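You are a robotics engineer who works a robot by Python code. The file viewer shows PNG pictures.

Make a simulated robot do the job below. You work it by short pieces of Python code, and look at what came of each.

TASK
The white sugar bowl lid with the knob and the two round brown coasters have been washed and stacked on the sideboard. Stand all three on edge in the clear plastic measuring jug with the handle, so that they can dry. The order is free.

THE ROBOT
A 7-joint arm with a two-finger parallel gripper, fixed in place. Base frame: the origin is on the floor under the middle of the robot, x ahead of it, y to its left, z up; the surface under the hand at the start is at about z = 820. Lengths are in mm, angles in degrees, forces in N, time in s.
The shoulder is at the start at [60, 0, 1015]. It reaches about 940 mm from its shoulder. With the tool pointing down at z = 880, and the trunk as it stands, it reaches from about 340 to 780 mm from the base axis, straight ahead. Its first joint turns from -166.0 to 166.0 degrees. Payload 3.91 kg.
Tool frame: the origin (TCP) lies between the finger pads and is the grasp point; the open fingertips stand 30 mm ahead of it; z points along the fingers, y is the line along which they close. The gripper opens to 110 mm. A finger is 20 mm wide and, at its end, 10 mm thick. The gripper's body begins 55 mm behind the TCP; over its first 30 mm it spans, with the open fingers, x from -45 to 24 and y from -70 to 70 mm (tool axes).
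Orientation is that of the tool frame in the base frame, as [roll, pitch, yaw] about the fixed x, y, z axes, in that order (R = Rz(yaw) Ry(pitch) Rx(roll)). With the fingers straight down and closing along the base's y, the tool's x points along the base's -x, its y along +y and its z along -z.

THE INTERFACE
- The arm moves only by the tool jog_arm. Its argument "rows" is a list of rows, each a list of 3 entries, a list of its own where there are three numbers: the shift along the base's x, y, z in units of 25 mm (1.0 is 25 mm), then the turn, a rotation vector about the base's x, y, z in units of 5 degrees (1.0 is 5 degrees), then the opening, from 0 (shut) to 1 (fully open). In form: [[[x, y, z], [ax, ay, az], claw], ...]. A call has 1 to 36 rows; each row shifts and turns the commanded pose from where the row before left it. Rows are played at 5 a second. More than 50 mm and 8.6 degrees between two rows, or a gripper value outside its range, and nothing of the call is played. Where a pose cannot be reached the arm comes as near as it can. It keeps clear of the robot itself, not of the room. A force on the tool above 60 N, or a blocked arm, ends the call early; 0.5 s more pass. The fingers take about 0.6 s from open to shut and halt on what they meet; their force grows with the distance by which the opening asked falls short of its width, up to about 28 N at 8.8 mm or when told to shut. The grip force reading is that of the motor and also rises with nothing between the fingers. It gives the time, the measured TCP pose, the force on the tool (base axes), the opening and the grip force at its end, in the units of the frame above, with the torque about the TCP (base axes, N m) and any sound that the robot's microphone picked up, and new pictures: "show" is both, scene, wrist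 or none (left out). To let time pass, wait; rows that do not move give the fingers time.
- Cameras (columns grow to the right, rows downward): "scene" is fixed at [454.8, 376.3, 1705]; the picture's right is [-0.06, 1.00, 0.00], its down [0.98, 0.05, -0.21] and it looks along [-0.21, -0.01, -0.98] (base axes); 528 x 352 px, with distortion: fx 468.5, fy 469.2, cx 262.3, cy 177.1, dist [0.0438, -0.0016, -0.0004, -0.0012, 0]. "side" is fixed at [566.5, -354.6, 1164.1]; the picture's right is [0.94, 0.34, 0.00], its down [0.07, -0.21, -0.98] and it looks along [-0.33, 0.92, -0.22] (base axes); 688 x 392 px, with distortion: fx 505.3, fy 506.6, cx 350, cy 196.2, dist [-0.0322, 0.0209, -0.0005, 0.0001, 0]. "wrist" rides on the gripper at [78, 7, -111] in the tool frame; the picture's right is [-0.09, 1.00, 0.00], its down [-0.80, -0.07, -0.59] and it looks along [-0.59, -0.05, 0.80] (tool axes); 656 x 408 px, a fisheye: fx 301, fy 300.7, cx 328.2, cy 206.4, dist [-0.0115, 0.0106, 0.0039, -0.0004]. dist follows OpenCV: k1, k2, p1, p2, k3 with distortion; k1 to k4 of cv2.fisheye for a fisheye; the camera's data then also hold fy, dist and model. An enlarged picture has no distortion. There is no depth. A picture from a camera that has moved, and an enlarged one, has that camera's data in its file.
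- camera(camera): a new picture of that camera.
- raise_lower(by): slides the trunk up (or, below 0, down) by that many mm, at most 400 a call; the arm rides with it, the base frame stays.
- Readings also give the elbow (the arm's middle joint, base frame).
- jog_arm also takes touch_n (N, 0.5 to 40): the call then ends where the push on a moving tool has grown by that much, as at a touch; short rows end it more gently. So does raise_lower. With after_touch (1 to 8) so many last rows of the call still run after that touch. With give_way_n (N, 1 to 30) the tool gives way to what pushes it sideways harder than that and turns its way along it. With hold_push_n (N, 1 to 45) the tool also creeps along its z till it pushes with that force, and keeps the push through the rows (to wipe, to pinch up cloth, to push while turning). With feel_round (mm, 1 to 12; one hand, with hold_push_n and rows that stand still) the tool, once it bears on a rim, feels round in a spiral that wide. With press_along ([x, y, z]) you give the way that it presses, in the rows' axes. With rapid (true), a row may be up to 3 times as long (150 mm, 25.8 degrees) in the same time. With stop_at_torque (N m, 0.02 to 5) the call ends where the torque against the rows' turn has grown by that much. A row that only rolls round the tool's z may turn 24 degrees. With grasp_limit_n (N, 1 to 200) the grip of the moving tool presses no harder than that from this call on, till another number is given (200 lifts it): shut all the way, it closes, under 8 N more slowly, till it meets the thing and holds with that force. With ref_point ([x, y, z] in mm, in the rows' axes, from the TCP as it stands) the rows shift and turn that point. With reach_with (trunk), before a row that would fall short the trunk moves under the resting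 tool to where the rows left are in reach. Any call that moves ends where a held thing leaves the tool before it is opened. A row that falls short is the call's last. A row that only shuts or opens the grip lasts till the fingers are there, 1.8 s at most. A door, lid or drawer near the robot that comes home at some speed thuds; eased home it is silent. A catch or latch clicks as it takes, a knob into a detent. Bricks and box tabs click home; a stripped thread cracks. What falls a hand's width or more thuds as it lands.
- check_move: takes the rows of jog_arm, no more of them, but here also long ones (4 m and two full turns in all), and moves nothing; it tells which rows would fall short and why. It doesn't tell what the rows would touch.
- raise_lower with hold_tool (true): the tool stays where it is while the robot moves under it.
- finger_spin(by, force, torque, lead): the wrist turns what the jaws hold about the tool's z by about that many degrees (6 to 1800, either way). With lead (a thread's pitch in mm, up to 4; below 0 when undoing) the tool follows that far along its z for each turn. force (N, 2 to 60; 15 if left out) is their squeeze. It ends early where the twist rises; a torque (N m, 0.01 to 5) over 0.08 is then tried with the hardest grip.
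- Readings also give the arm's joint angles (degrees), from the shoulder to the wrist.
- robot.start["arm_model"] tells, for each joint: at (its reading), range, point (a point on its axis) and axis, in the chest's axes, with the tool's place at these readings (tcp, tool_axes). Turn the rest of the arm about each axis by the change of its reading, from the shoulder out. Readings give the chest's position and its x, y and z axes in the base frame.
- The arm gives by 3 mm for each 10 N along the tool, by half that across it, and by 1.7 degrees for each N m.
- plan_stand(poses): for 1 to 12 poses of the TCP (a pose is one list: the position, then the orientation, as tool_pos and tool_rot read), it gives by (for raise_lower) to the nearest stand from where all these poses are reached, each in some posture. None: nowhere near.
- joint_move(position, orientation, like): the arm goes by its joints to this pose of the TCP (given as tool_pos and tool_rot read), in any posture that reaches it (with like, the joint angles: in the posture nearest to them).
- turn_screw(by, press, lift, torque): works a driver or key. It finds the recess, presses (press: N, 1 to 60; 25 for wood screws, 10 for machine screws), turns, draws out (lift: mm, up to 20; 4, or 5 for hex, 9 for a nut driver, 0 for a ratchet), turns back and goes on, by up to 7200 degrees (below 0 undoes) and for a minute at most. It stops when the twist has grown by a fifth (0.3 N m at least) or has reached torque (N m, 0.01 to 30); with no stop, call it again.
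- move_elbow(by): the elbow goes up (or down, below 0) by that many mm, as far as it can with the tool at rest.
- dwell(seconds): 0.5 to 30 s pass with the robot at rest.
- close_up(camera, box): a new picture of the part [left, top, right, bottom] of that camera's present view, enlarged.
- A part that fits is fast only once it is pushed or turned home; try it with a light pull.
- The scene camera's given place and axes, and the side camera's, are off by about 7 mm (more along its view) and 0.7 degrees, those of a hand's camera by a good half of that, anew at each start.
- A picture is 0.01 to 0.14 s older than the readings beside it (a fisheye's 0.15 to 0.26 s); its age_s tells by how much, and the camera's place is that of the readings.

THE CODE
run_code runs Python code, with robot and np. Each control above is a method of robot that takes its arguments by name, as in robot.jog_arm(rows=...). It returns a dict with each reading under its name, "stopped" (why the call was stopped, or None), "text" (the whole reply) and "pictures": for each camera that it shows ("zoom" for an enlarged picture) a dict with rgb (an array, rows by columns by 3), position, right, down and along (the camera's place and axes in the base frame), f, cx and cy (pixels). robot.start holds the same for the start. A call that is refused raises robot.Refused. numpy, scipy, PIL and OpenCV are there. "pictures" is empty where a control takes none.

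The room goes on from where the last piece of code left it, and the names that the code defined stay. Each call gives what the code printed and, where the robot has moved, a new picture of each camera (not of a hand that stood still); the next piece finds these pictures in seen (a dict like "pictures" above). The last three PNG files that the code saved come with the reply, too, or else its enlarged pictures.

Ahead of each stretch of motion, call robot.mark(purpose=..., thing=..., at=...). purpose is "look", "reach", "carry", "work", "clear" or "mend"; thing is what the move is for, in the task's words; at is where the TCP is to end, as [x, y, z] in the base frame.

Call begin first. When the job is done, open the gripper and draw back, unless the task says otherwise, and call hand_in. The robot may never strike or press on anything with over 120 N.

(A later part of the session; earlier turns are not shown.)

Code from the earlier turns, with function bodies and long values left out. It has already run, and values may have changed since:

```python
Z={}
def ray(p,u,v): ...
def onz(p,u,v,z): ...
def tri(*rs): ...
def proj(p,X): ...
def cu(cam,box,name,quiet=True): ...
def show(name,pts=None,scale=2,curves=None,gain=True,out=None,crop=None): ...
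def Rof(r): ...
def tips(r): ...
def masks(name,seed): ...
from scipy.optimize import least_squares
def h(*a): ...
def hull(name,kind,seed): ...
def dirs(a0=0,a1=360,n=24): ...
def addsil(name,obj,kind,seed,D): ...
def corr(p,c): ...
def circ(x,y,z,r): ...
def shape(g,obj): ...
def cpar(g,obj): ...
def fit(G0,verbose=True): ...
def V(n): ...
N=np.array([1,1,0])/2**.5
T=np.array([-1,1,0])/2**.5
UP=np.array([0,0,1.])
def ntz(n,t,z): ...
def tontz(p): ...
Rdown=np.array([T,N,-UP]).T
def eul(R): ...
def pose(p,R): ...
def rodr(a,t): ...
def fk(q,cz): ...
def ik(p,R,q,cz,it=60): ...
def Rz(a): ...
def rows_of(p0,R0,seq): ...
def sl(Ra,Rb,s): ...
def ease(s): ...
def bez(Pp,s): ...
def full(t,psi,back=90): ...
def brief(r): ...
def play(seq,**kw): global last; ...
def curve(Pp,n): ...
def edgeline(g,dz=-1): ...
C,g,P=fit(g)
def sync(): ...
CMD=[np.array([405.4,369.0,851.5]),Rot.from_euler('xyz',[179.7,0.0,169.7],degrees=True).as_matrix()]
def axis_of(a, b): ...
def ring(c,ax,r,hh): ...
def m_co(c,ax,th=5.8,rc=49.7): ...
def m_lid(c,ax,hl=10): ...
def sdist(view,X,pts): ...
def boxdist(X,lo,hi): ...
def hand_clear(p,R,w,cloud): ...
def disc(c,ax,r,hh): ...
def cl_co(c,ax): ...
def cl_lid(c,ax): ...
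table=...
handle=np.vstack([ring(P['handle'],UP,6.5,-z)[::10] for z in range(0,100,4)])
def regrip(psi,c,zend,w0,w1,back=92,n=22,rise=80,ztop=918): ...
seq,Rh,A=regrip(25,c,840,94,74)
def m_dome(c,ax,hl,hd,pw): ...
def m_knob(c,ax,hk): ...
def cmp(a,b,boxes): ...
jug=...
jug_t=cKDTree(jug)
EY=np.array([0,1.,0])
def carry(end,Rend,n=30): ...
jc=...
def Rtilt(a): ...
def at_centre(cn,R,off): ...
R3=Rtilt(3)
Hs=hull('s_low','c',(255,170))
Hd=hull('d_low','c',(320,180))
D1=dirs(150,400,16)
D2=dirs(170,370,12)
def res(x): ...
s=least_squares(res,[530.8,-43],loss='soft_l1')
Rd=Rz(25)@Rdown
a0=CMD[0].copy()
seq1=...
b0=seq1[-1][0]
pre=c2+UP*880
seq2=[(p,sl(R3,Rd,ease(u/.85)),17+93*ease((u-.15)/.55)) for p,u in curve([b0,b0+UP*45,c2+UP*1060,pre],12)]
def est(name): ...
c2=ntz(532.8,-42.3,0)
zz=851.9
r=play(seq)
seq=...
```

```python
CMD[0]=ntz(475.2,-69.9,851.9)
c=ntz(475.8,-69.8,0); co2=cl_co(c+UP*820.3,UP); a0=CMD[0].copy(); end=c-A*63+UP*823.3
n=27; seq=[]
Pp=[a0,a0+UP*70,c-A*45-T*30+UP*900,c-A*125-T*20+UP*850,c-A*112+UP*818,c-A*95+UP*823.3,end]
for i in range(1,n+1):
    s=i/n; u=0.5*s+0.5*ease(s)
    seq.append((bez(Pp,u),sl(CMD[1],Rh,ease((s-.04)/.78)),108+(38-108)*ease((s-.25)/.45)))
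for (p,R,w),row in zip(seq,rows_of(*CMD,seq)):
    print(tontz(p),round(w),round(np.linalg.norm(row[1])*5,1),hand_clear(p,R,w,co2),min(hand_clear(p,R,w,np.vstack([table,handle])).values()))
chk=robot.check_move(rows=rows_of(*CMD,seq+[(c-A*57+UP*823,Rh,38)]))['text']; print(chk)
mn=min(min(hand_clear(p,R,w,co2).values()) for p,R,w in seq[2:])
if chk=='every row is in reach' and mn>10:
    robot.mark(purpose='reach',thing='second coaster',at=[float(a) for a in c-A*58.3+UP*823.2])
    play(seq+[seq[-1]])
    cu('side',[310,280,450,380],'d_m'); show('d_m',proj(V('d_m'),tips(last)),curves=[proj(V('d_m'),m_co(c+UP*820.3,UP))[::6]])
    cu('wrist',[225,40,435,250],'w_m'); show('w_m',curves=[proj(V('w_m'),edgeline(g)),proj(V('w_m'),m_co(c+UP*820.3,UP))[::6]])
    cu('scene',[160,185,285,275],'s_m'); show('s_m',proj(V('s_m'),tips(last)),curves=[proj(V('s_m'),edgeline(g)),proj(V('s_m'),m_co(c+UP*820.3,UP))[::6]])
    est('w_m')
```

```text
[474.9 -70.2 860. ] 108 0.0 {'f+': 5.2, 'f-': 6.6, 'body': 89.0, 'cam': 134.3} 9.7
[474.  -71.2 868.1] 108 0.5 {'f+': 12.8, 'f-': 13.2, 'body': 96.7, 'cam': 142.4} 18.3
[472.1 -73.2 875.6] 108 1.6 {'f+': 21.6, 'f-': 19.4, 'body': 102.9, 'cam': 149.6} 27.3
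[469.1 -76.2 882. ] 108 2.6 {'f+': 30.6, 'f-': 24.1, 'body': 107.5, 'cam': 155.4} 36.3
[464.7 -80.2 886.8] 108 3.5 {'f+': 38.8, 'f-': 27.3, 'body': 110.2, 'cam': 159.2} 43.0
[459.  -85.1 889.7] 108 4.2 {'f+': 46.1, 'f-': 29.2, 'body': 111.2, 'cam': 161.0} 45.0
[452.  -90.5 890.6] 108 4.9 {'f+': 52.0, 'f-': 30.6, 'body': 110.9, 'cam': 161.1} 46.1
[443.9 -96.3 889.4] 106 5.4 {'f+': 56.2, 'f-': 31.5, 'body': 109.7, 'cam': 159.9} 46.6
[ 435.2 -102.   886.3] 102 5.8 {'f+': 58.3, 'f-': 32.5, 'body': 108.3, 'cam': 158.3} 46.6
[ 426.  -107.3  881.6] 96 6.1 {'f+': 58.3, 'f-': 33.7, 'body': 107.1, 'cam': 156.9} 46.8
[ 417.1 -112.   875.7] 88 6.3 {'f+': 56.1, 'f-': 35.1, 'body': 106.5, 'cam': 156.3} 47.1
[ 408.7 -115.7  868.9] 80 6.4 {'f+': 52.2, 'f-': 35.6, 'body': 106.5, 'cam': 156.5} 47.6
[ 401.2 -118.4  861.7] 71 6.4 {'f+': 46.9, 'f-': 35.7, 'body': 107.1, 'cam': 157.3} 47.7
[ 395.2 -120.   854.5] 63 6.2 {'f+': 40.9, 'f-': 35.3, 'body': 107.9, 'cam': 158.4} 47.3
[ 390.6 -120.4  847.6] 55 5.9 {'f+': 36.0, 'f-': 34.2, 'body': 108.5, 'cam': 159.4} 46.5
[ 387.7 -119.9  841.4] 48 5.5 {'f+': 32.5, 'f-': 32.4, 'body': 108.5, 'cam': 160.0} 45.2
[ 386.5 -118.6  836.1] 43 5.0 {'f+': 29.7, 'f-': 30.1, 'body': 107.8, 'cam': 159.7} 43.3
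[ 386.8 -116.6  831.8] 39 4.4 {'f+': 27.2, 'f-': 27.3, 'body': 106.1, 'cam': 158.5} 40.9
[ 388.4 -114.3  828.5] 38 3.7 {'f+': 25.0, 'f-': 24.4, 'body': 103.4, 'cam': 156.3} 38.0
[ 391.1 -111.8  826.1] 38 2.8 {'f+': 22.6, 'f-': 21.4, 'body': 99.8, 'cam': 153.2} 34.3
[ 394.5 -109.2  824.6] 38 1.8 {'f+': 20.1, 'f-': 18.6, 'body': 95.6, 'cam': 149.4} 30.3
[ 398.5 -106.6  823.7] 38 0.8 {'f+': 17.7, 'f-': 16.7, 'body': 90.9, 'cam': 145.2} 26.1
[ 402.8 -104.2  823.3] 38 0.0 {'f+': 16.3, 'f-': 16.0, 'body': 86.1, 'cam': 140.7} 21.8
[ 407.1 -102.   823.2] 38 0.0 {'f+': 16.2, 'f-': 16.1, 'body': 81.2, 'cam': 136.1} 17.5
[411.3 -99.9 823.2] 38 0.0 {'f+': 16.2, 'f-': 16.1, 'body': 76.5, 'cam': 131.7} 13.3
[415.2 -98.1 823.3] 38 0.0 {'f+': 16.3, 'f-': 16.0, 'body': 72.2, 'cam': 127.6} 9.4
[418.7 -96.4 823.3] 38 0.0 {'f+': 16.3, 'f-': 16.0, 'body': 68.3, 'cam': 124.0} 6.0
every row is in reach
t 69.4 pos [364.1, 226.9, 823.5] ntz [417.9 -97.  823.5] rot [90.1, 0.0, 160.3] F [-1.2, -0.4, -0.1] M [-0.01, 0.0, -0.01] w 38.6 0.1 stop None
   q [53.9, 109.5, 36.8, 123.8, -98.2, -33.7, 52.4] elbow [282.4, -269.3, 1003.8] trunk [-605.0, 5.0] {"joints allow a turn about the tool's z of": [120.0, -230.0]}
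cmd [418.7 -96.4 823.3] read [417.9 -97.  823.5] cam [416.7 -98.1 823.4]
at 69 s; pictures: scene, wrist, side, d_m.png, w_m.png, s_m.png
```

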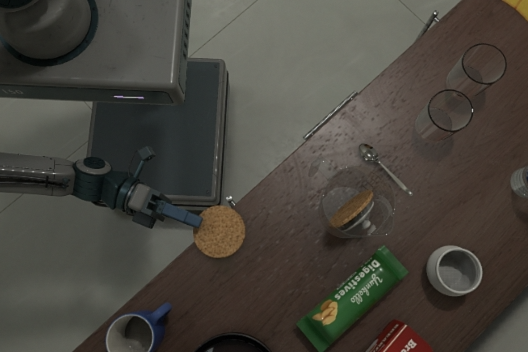

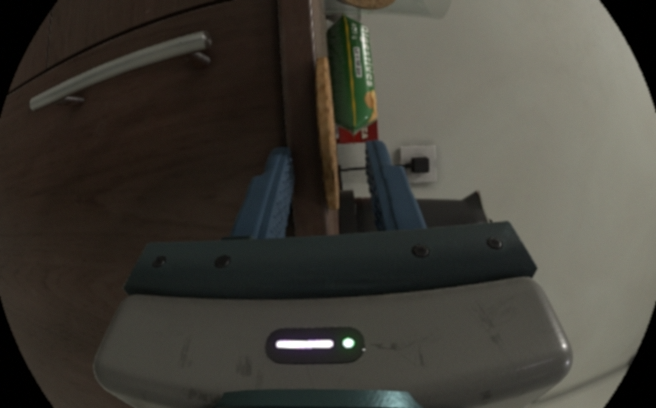

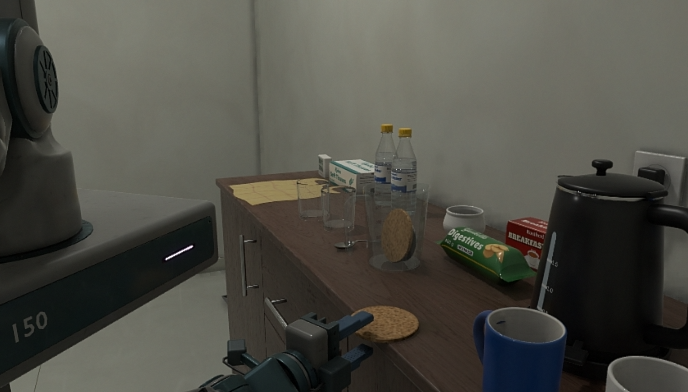

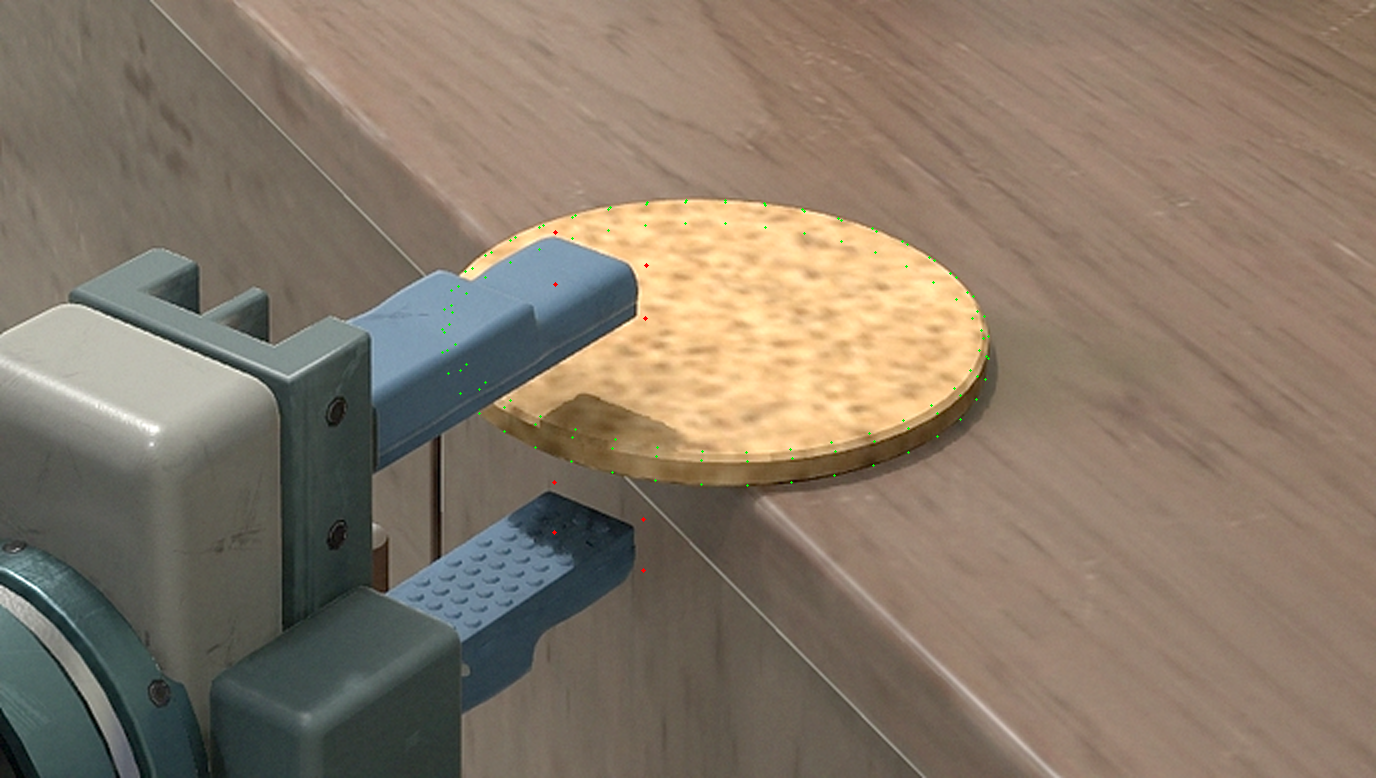

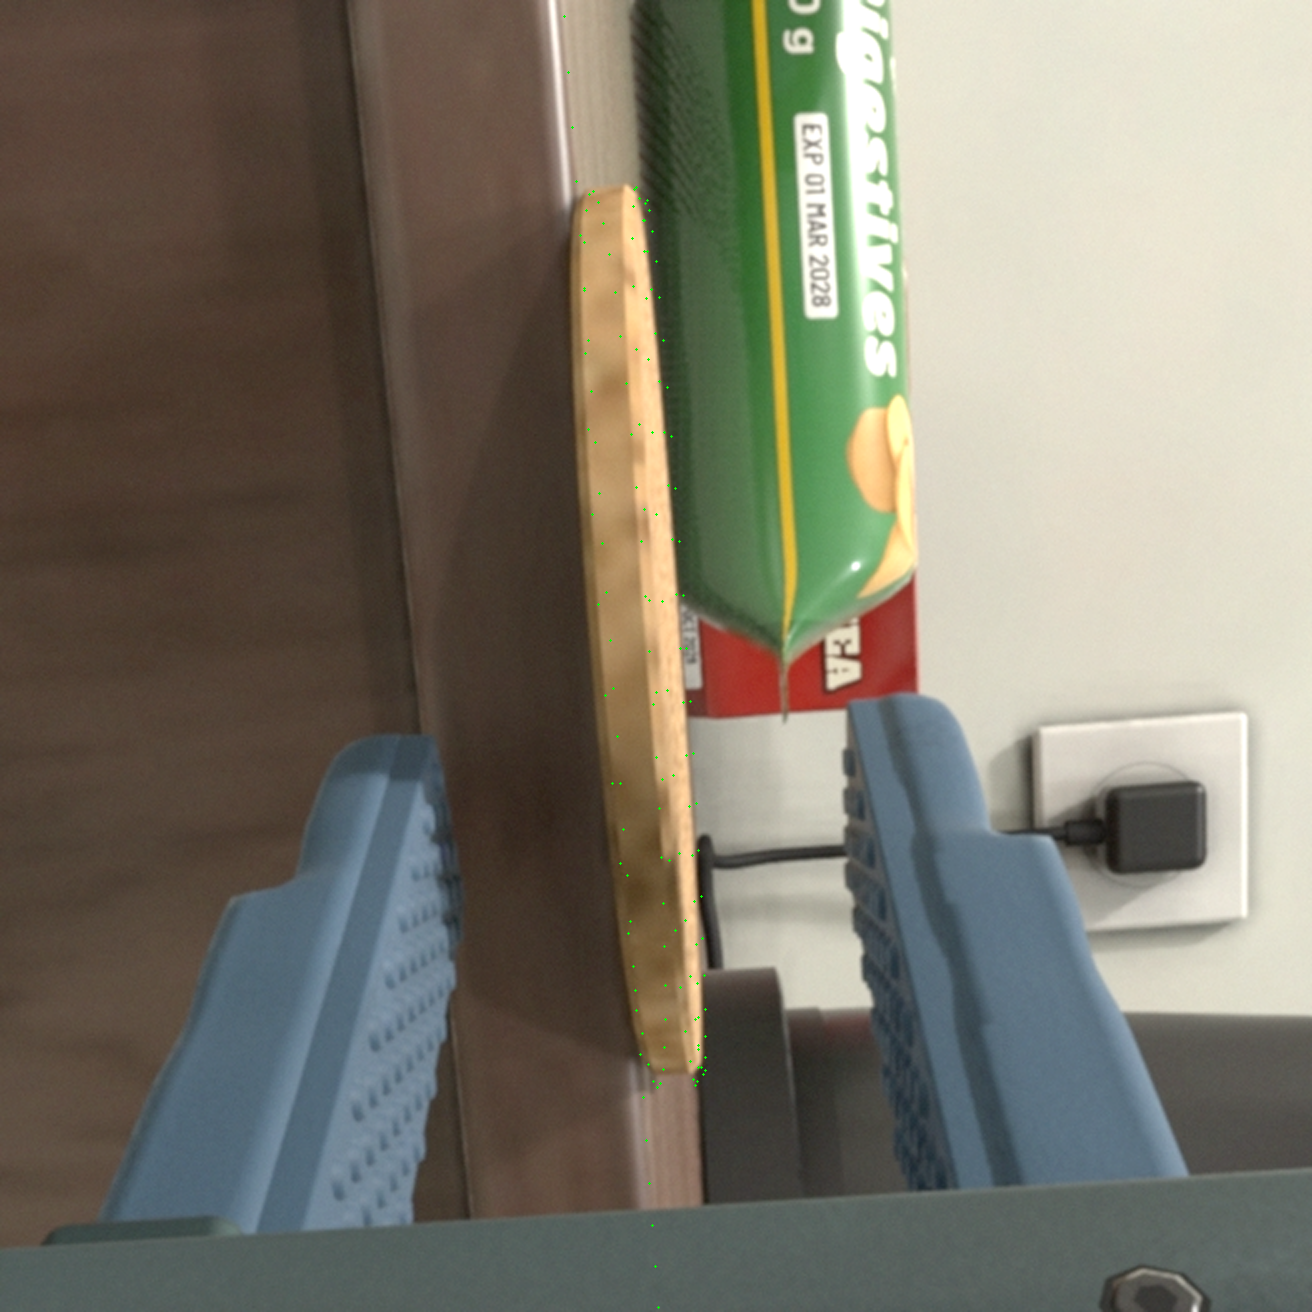

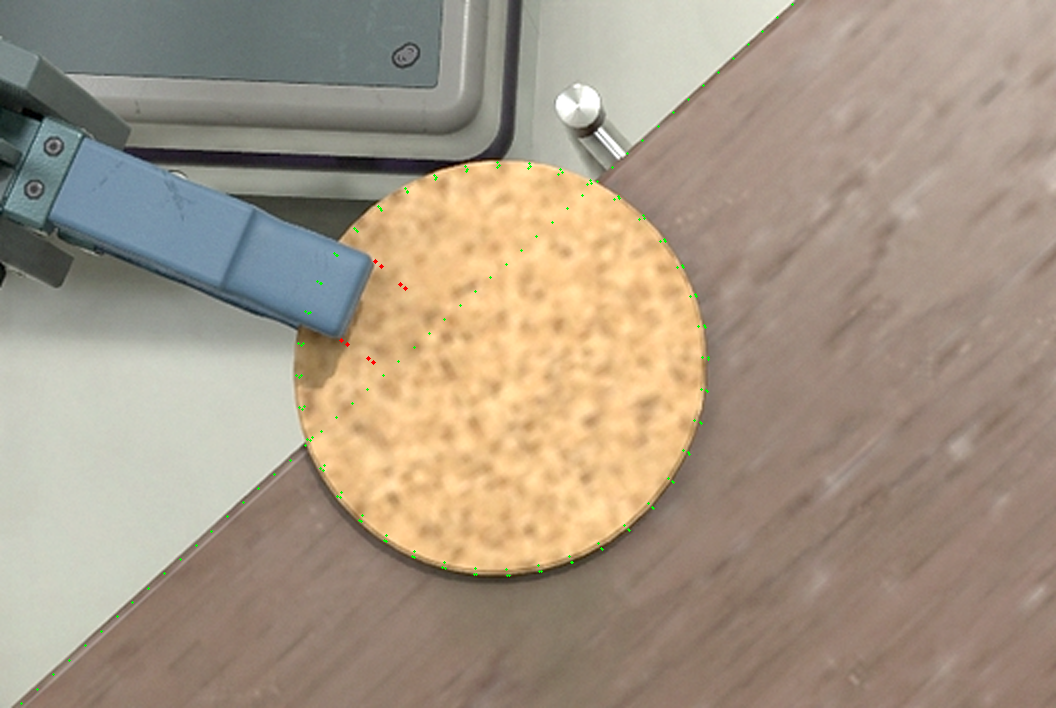

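```python
a0=CMD[0].copy(); e=a0+A*5+UP*0.7
play([(a0+A*3+UP*.4,Rh,30),(e,Rh,20),(e,Rh,11),(e,Rh,0)])
cu('wrist',[225,40,435,250],'w_n'); show('w_n',scale=1)
cu('side',[345,195,445,275],'d_n'); show('d_n',curves=jc('d_n'))
cu('scene',[310,160,410,245],'s_n'); show('s_n')
```

```text
t 71.7 pos [365.7, 233.0, 822.7] ntz [423.3 -93.8 822.7] rot [90.1, 0.0, 160.3] F [-0.3, 0.1, -0.8] M [-0.01, 0.0, -0.01] w 4.6 28.0 stop None
   q [50.6, 108.1, 36.4, 123.6, -95.0, -36.7, 51.0] elbow [304.6, -258.8, 1012.8] trunk [-605.0, 5.0] {'mean force': [-0.13, -0.06, 0.03], "joints allow a turn about the tool's z of": [120.0, -230.0]}
at 72 s; pictures: scene, wrist, side, w_n.png, d_n.png, s_n.png
```

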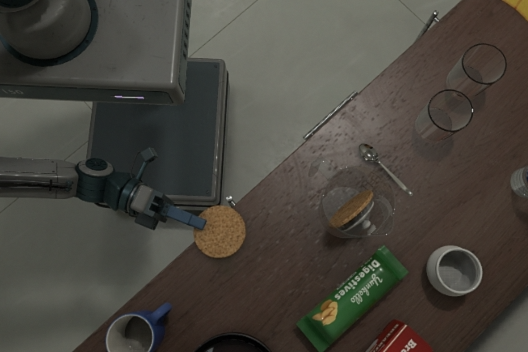

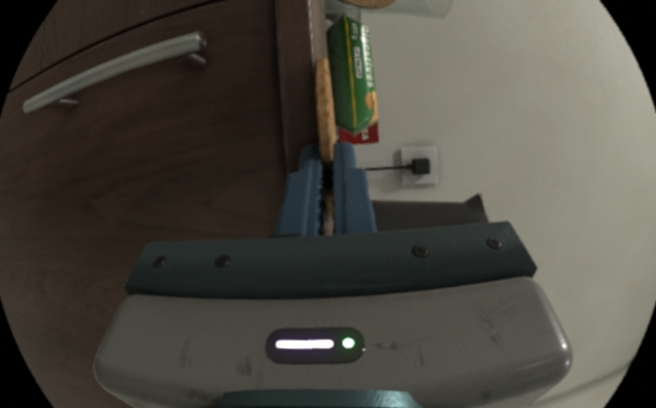

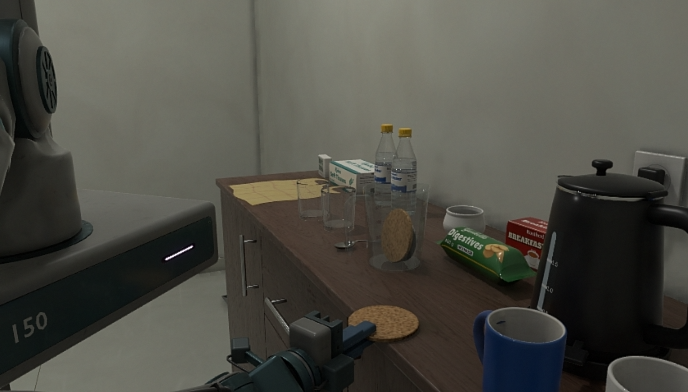

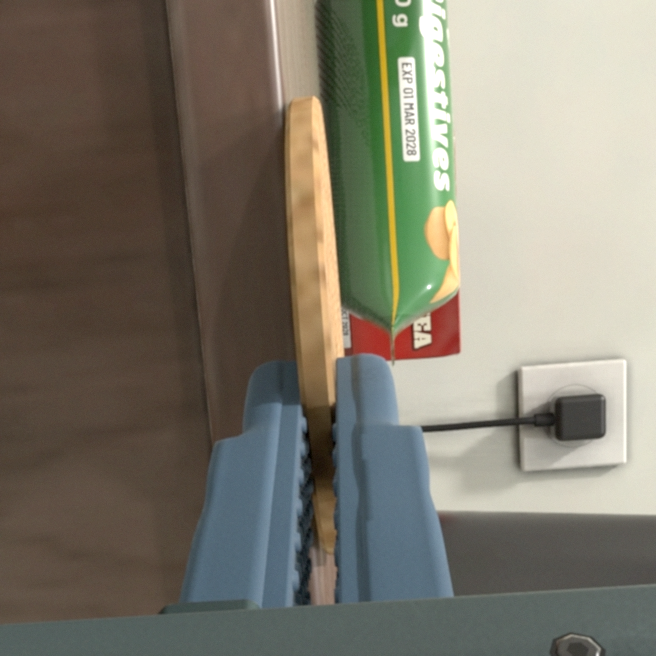

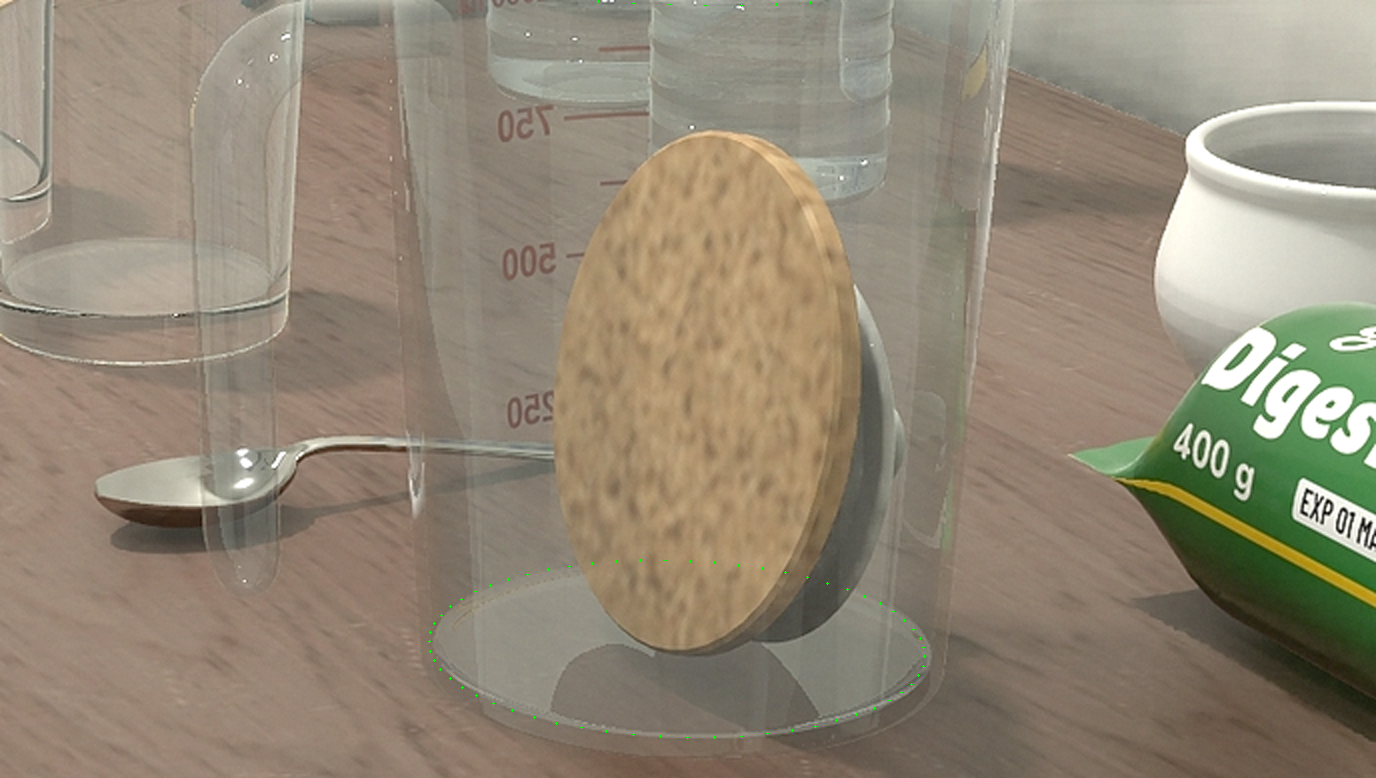

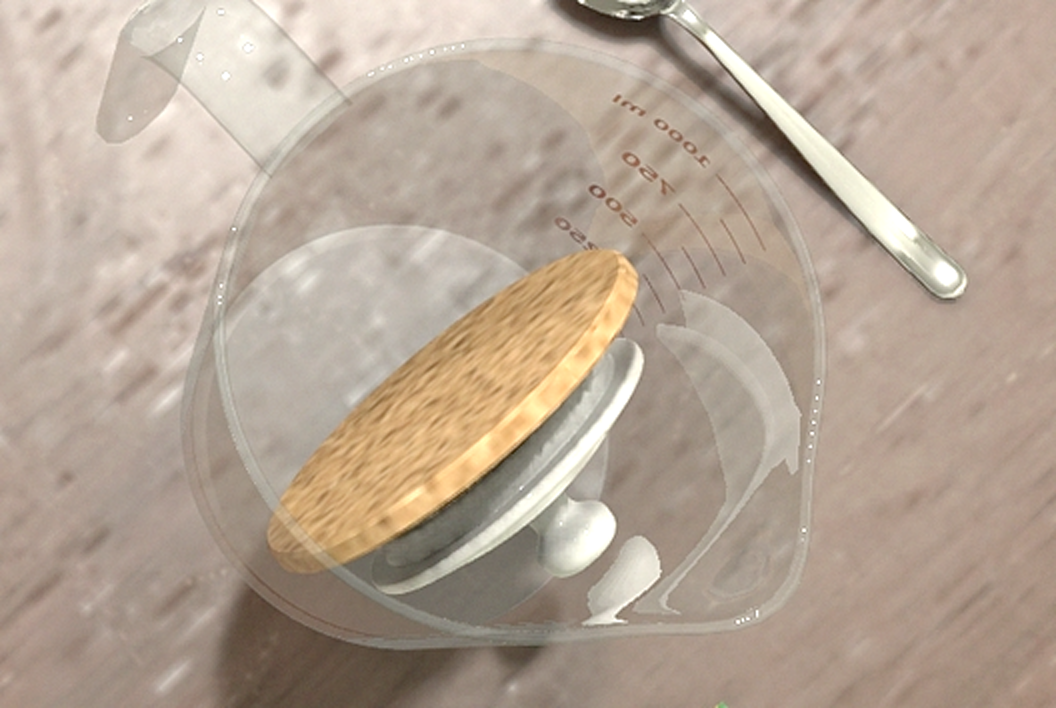

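```python
def axis2(az,tilt): return Rz(az)@(N*np.cos(np.radians(tilt))-UP*np.sin(np.radians(tilt)))
O1={'d_n':h((554,440),(570,300),(620,193),(715,130),(790,155),(840,240),(861,370),(840,510),(790,605),(690,655),(610,620),(570,545)),
    's_n':h((268,535),(300,470),(400,362),(500,289),(600,248),(639,282),(610,350),(520,448),(400,535),(305,573))}
def res(x): return np.concatenate([sdist(V(v),m_co(ntz(*x[:3]),axis2(x[3],x[4])),p) for v,p in O1.items()])
s=least_squares(res,[615,134,874,0,8]); F1=s.x; print('first coaster',F1,res(s.x))
load2=cl_co(np.array([0,-2.85,58.]),EY)
endJ=ntz(608.6-7.5,134.3,1083); Rj=Rz(F1[3])@Rdown
a0=CMD[0].copy(); n=32; seq=[]
Pp=[a0,a0+UP*50,a0+A*60+UP*65,ntz(555,-50,950),ntz(560,-55,1150),endJ+UP*30-T*40-N*10,endJ]
for i in range(1,n+1):
    s_=i/n; u=0.45*s_+0.55*ease(s_)
    seq.append((bez(Pp,u),sl(CMD[1],Rj,ease((s_-.08)/.68)),0))
cj=min(jug_t.query(load2@R.T+p)[0].min() for p,R,w in seq)
print([min(hand_clear(p,R,5,table).values()) for p,R,w in seq[:14]]); print([round((load2@R.T+p)[:,2].min()-820.3) for p,R,w in seq])
ct=min(min(hand_clear(p,R,5,table).values()) for p,R,w in seq[6:]); cl=min((load2@R.T+p)[:,2].min()-820.3 for p,R,w in seq[3:])
chk=robot.check_move(rows=rows_of(*CMD,seq+[(endJ-UP*155,Rj,0)]))['text']; print(cj,ct,cl,chk)
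if cj>20 and ct>12 and cl>12 and abs(F1[3])<10 and chk=='every row is in reach':
    robot.mark(purpose='carry',thing='second coaster',at=[float(a) for a in endJ-UP*151])
    play(seq+[seq[-1]])
    m1=m_co(ntz(*F1[:3]),axis2(F1[3],F1[4]))
    cu('wrist',[205,0,445,230],'w_o'); show('w_o',curves=jc('w_o')+[proj(V('w_o'),m1)[::6]])
    cu('side',[335,105,455,205],'d_o'); show('d_o',proj(V('d_o'),tips(last)),curves=jc('d_o')); est('w_o')
```

```text
first coaster [609.6 133.3 875.    0.5  13.4] [-0.4  0.  -0.2  1.2  0.4 -1.3 -0.5  1.   1.  -0.1  0.2  0.1 -0.7 -0.1
  1.2  0.5 -0.6 -0.1  0.4  0.4 -0.8  0.1]
[1.2, 1.3, 6.5, 12.0, 17.4, 22.9, 27.5, 34.5, 42.2, 50.9, 61.0, 73.0, 86.8, 102.4]
[5, 11, 16, 20, 23, 24, 25, 26, 27, 28, 31, 36, 42, 51, 62, 75, 90, 105, 119, 133, 146, 156, 164, 169, 172, 172, 171, 168, 165, 161, 158, 155]
27.162316953062422 27.5 20.17738389101612 every row is in reach
t 78.8 pos [330.0, 520.7, 1082.3] ntz [ 601.5  134.8 1082.3] rot [179.7, -0.3, 135.4] F [-0.2, 0.4, 0.1] M [0.01, 0.04, -0.03] w 4.6 28.0 stop None
   q [-81.9, 41.6, -30.7, 82.6, 22.9, 61.6, 91.3] elbow [116.5, 271.2, 1421.6] trunk [-605.0, 5.0] {"joints allow a turn about the tool's z of": [100.0, -310.0]}
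cmd [ 601.1  134.3 1083. ] read [ 601.5  134.8 1082.3] cam [ 600.6  133.8 1083.9]
at 79 s; pictures: scene, wrist, side, w_o.png, d_o.png
```

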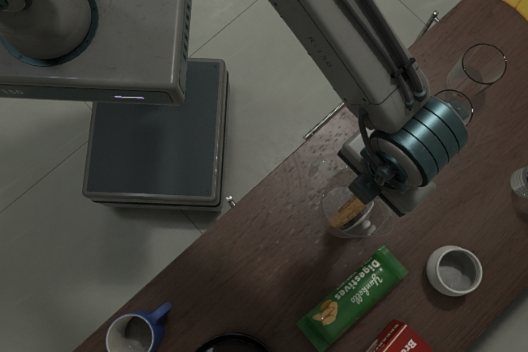

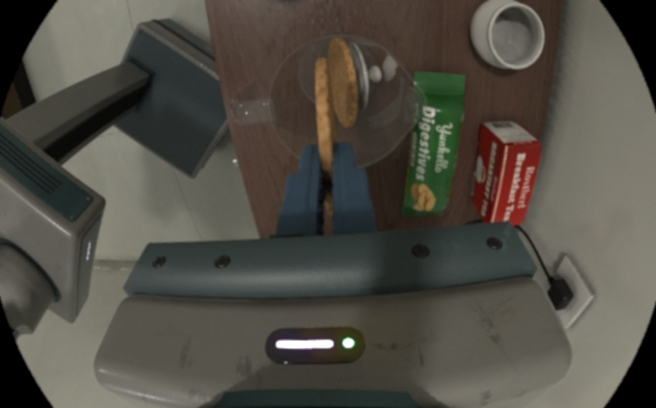

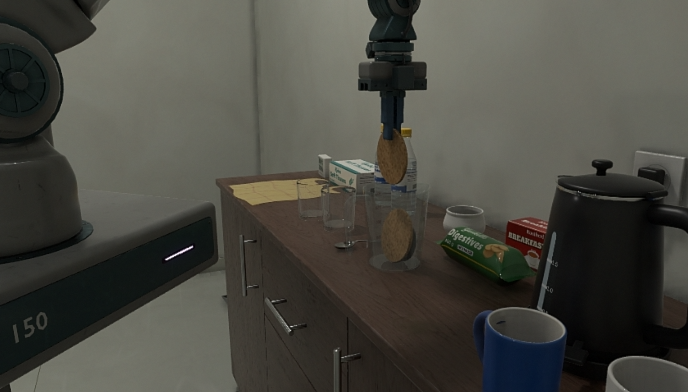

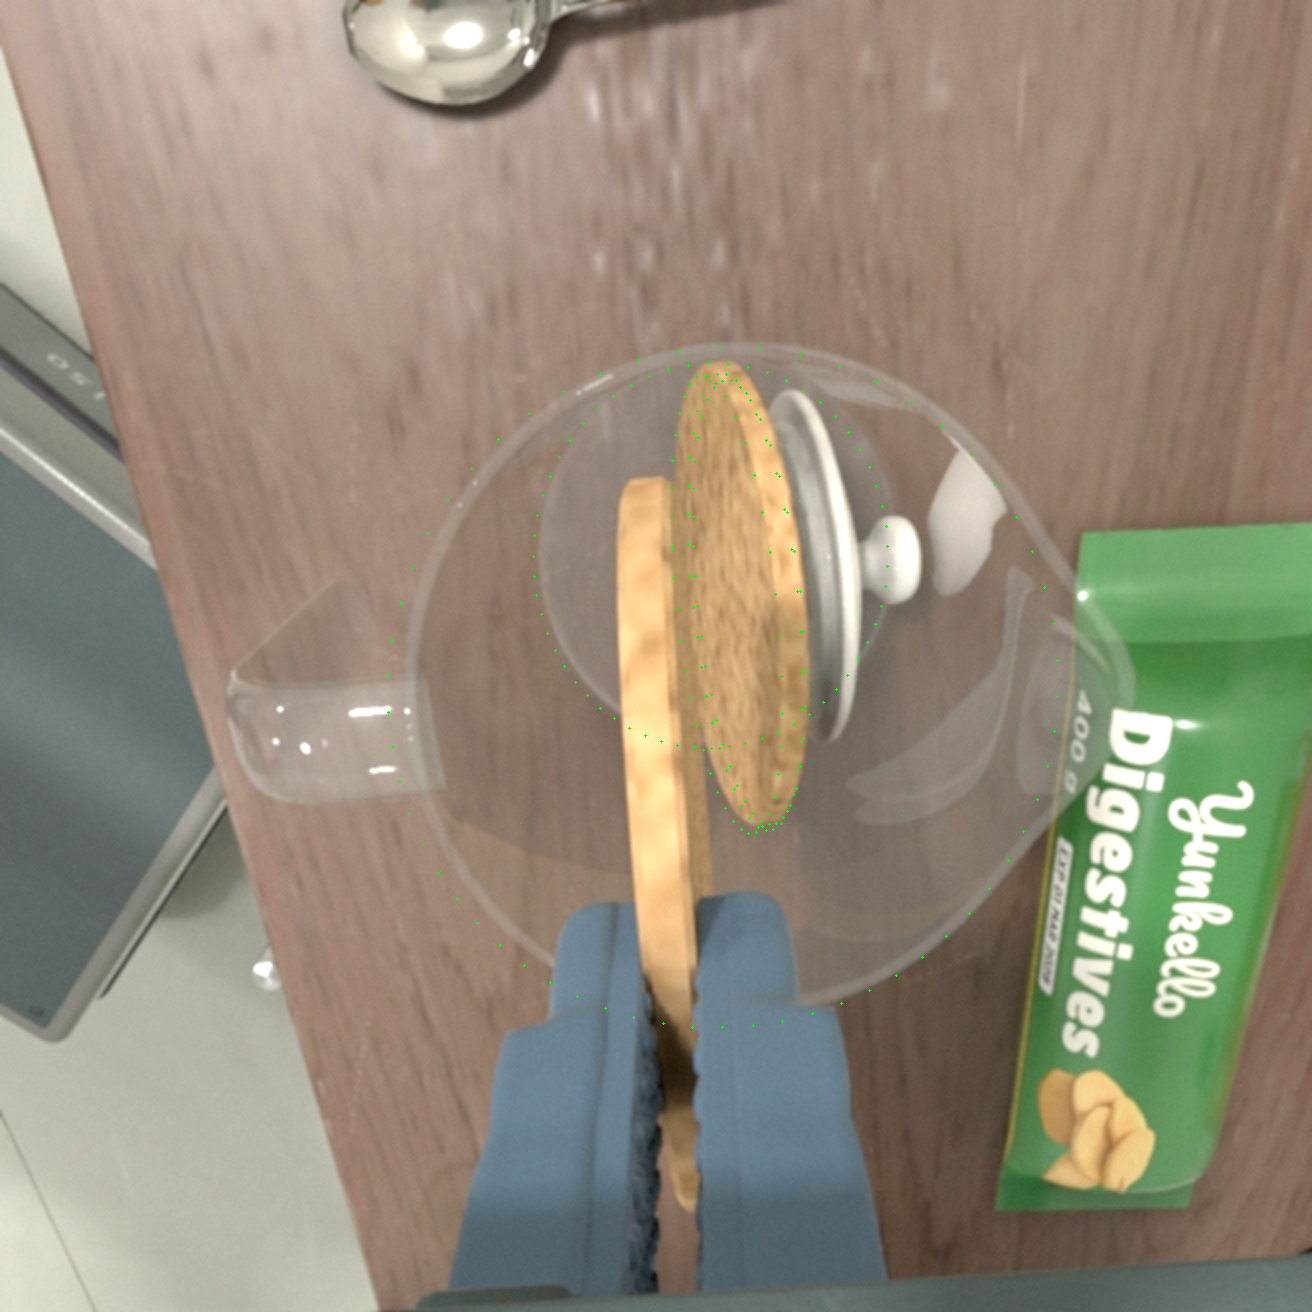

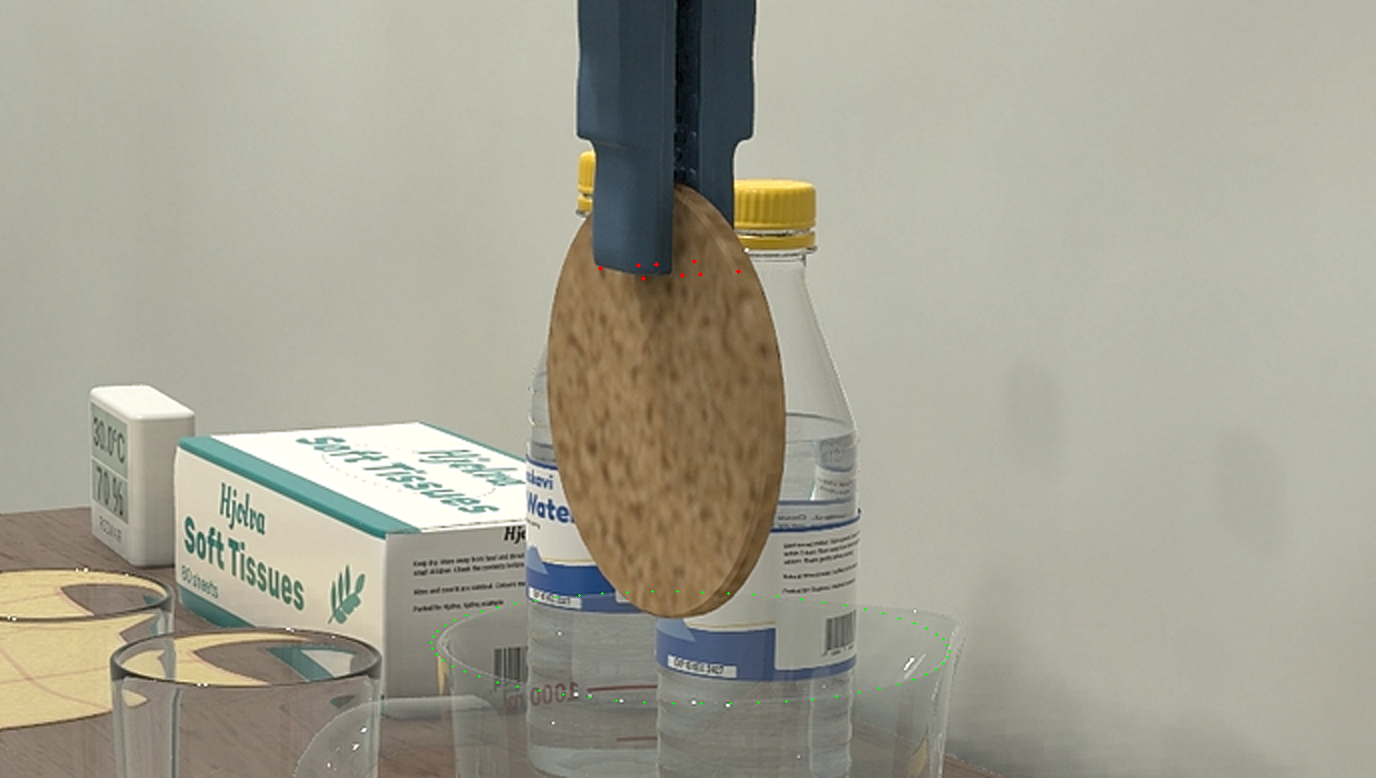

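```python
r6=last; Pt=CMD[0].copy(); Rt=CMD[1].copy()
OL={'w_o':h((790,390),(815,410),(845,500),(861,600),(855,700),(830,741)),
    's_n':h((372,575),(395,594),(480,556),(560,490),(625,410),(644,360),(625,337)),
    'd_n':h((857,287),(885,360),(895,450),(880,540),(840,608),(775,641))}
OK_={'w_o':h((897,515),(916,530),(921,565),(915,595),(897,604)),'s_n':h((590,500),(614,518),(610,548),(585,570),(560,576),(541,562)),'d_n':h((905,440),(900,415),(899,470))}
def res(x):
    c_=ntz(*x[:3]); ax=axis2(x[3],x[4])
    return np.concatenate([sdist(V(v),m_lid(c_,ax,8.8),p) for v,p in OL.items()]+[sdist(V(v),m_knob(c_,ax,36.7),p) for v,p in OK_.items()])
s=least_squares(res,[620,134,865,0,5]); L1=s.x; print('lid',L1,res(s.x))
axl=axis2(L1[3],L1[4]); cl=ntz(*L1[:3])
print('lid lowest',m_lid(cl,axl,8.8)[:,2].min(),'knob top',tontz(cl+axl*36.7))
fr=ring(cl,axl,32.7,0); axf=axis2(F1[3],F1[4]); d=(fr-ntz(*F1[:3]))@axf-5.7; print('flange gap',d.min(),d.max())
m1=m_co(ntz(*F1[:3]),axf); print('coaster lowest',m1[:,2].min())
rim=h((404,690),(420,560),(470,470),(560,390),(650,352),(740,342),(840,362),(430,830),(490,920),(550,968),(810,1006),(900,968))
fl=h((538,560),(550,480),(590,415),(555,640),(610,708),(894,520),(870,445))
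def res(x): return np.r_[sdist(V('w_o'),circ(x[0],x[1],820.3+144.6,x[2]),rim),sdist(V('w_o'),circ(x[0],x[1],823.9,x[3]),fl),(x[2]-59.8)*2]
s=least_squares(res,[335,525,59.8,47.6]); print('jug',s.x,tontz([s.x[0],s.x[1],0]))
Jn=s.x[:2]
for nm,M in [('co',m1),('lid',m_lid(cl,axl,8.8)),('knob',m_knob(cl,axl,36.7))]:
    rr=np.linalg.norm(M[:,:2]-ntz(609.1,134.3,0)[:2],axis=1); gap=48.4+(M[:,2]-823.5)*.064-rr; i=gap.argmin(); print(nm,'wall gap',gap[i],tontz(M[i]))
cw=h((645,477),(622,495),(616,580),(622,750),(635,890),(690,1212),(668,483),(713,880))
cd=h((548,360),(558,275),(590,205),(700,195),(750,255),(778,340),(786,430),(775,520),(740,590),(685,617),(630,595),(575,500))
def res(x):
    ax=Rt@np.array([x[4],1,x[3]]); ax/=np.linalg.norm(ax); c_=Pt+Rt@x[:3]
    return np.r_[sdist(V('w_o'),m_co(c_,ax),cw),sdist(V('d_o'),m_co(c_,ax),cd)]
s=least_squares(res,[0,-3,58,0,0]); H2=s.x; print('held',np.round(s.x,3).tolist(),res(s.x))
ow=h((720,360),(690,390),(675,460),(750,382),(785,470),(805,600),(809,720),(795,795),(760,827),(725,800))
def res(x): return np.concatenate([sdist(V(v),m_co(ntz(*x[:3]),axis2(x[3],x[4])),p) for v,p in dict(O1,w_o=ow).items()])
s=least_squares(res,F1); print('first coaster',s.x)
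```

```text
lid [621.9 137.4 862.3   2.4  11.7] [ 2.   1.   0.5  2.2  1.4 -1.4  2.4  0.9 -0.6 -0.8 -2.3 -3.3  0.4  0.3
 -1.2 -0.2  0.8 -0.1 -2.2  2.8  2.8  1.4  1.  -1.2 -0.  -2.7 -0.3  0.3
  0.7  2.  -0.3  1.  -1.5]
lid lowest 822.1981656580044 knob top [657.8 138.9 854.8]
flange gap 7.824868554118814 10.728770228057538
coaster lowest 825.5662879966088
jug [335.3 526.8  59.2  47.9] [609.6 135.4   0. ]
co wall gap 0.5732171280309188 [614.3  83.6 872.2]
lid wall gap 3.6744621852384967 [629.8 176.7 861.4]
knob wall gap 0.959330368599332 [658.2 142.2 858.6]
held [0.599, -2.953, 60.073, -0.02, 0.003] [-0.2 -0.7  0.3 -0.  -1.8  0.3 -0.6  0.   1.3  1.7  2.  -1.4  0.1 -0.4
 -0.7  0.1  0.3  1.3 -0.5 -1.6]
first coaster [610.1 134.3 874.5   0.3  13.6]
at 79 s; pictures: none, as the robot has not moved
```

```python
off2=np.array([0.6,-0.1,60.1]); R7=Rz(0.3)@Rtilt(7.5)
cf=ntz(601.0,134.6,823.9+49.6); dirn=UP*np.cos(np.radians(5))+N*np.sin(np.radians(5))
c0=CMD[0]+CMD[1]@off2; c1=cf+dirn*26; Ra=CMD[1].copy()
seq=[]
for p,u in curve([c0,cf+dirn*90,c1],11):
    R=sl(Ra,R7,min(1,u/.5)); seq.append((at_centre(p,R,off2),R,0))
first=np.vstack([cl_co(ntz(610.1,134.3,874.5),axis2(.3,13.6))])
print([min(hand_clear(p,R,4.6,first).values()) for p,R,w in seq[-4:]],hand_clear(at_centre(cf,R7,off2),R7,4.6,first))
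r=play(seq)
if abs(r['wrist_force'][2])<2:
    r=play([(at_centre(cf+dirn*d,R7,off2),R7,0) for d in (23,20,17,14.5,12,10,8,6,4.5,3,1.8,0.8,0)],touch_n=2)
print('centre',tontz(np.array(r['tool_pos'])+Rof(r)@off2))
cu('wrist',[215,20,445,240],'w_p'); show('w_p',curves=jc('w_p'))
cu('side',[345,185,445,275],'d_p'); show('d_p',curves=jc('d_p'))
cu('scene',[310,160,410,245],'s_p'); show('s_p',scale=1)
```

```text
[27.4, 15.6, 8.0, 5.3] {'f+': 0.0, 'f-': 14.0, 'body': 63.5, 'cam': 119.4}
t 81.3 pos [338.2, 526.3, 958.6] ntz [611.3 133.  958.6] rot [-172.7, -0.5, 135.3] F [-0.1, -0.7, -0.8] M [0.0, -0.08, -0.01] w 4.6 28.1 stop None
   q [-76.9, 56.2, -26.7, 76.7, 27.9, 60.9, 88.5] elbow [154.6, 321.6, 1343.2] trunk [-605.0, 5.0] {"joints allow a turn about the tool's z of": [100.0, -310.0]}
t 82.7 pos [337.1, 526.3, 950.8] ntz [610.5 133.8 950.8] rot [-172.6, -0.4, 135.5] F [0.6, -0.7, -0.6] M [0.01, 0.02, 0.01] w 4.6 27.8 stop stopped in row 5: the force on the tool changed by as much as was asked; the commanded pose now lies on the row's line, as far along as the tool got
   q [-76.9, 56.7, -26.4, 76.9, 28.1, 60.1, 88.4] elbow [153.6, 322.6, 1338.9] trunk [-604.0, 6.0] {"joints allow a turn about the tool's z of": [100.0, -310.0], 'stopped in row 5': "the force on the tool changed by as much as was asked; the commanded pose now lies on the row's line, as far along as the tool got"}
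time_s: 82.7
tool_pos: [337.1, 526.3, 950.8]
tool_rot: [-172.6, -0.4, 135.5]
wrist_force: [0.6, -0.7, -0.6]
moment: [0.01, 0.02, 0.01]
grip_width: 4.6
finger_force: 27.8
joint angles: [-76.9, 56.7, -26.4, 76.9, 28.1, 60.1, 88.4]
elbow: [153.6, 322.6, 1338.9]
joints allow a turn about the tool's z of: [100.0, -310.0]
trunk travel left (down, up): [-604.0, 6.0]
chest position: [-0.4, -0.1, 1157.7]
chest axes: [[1.0, 0.0, 0.0], [0.0, 1.0, -0.0003], [0.0, 0.0003, 1.0]]
stopped in row 5: the force on the tool changed by as much as was asked; the commanded pose now lies on the row's line, as far along as the tool got
centre [602.7 134.7 891.2]
at 83 s; pictures: scene, wrist, side, w_p.png, d_p.png, s_p.png
```

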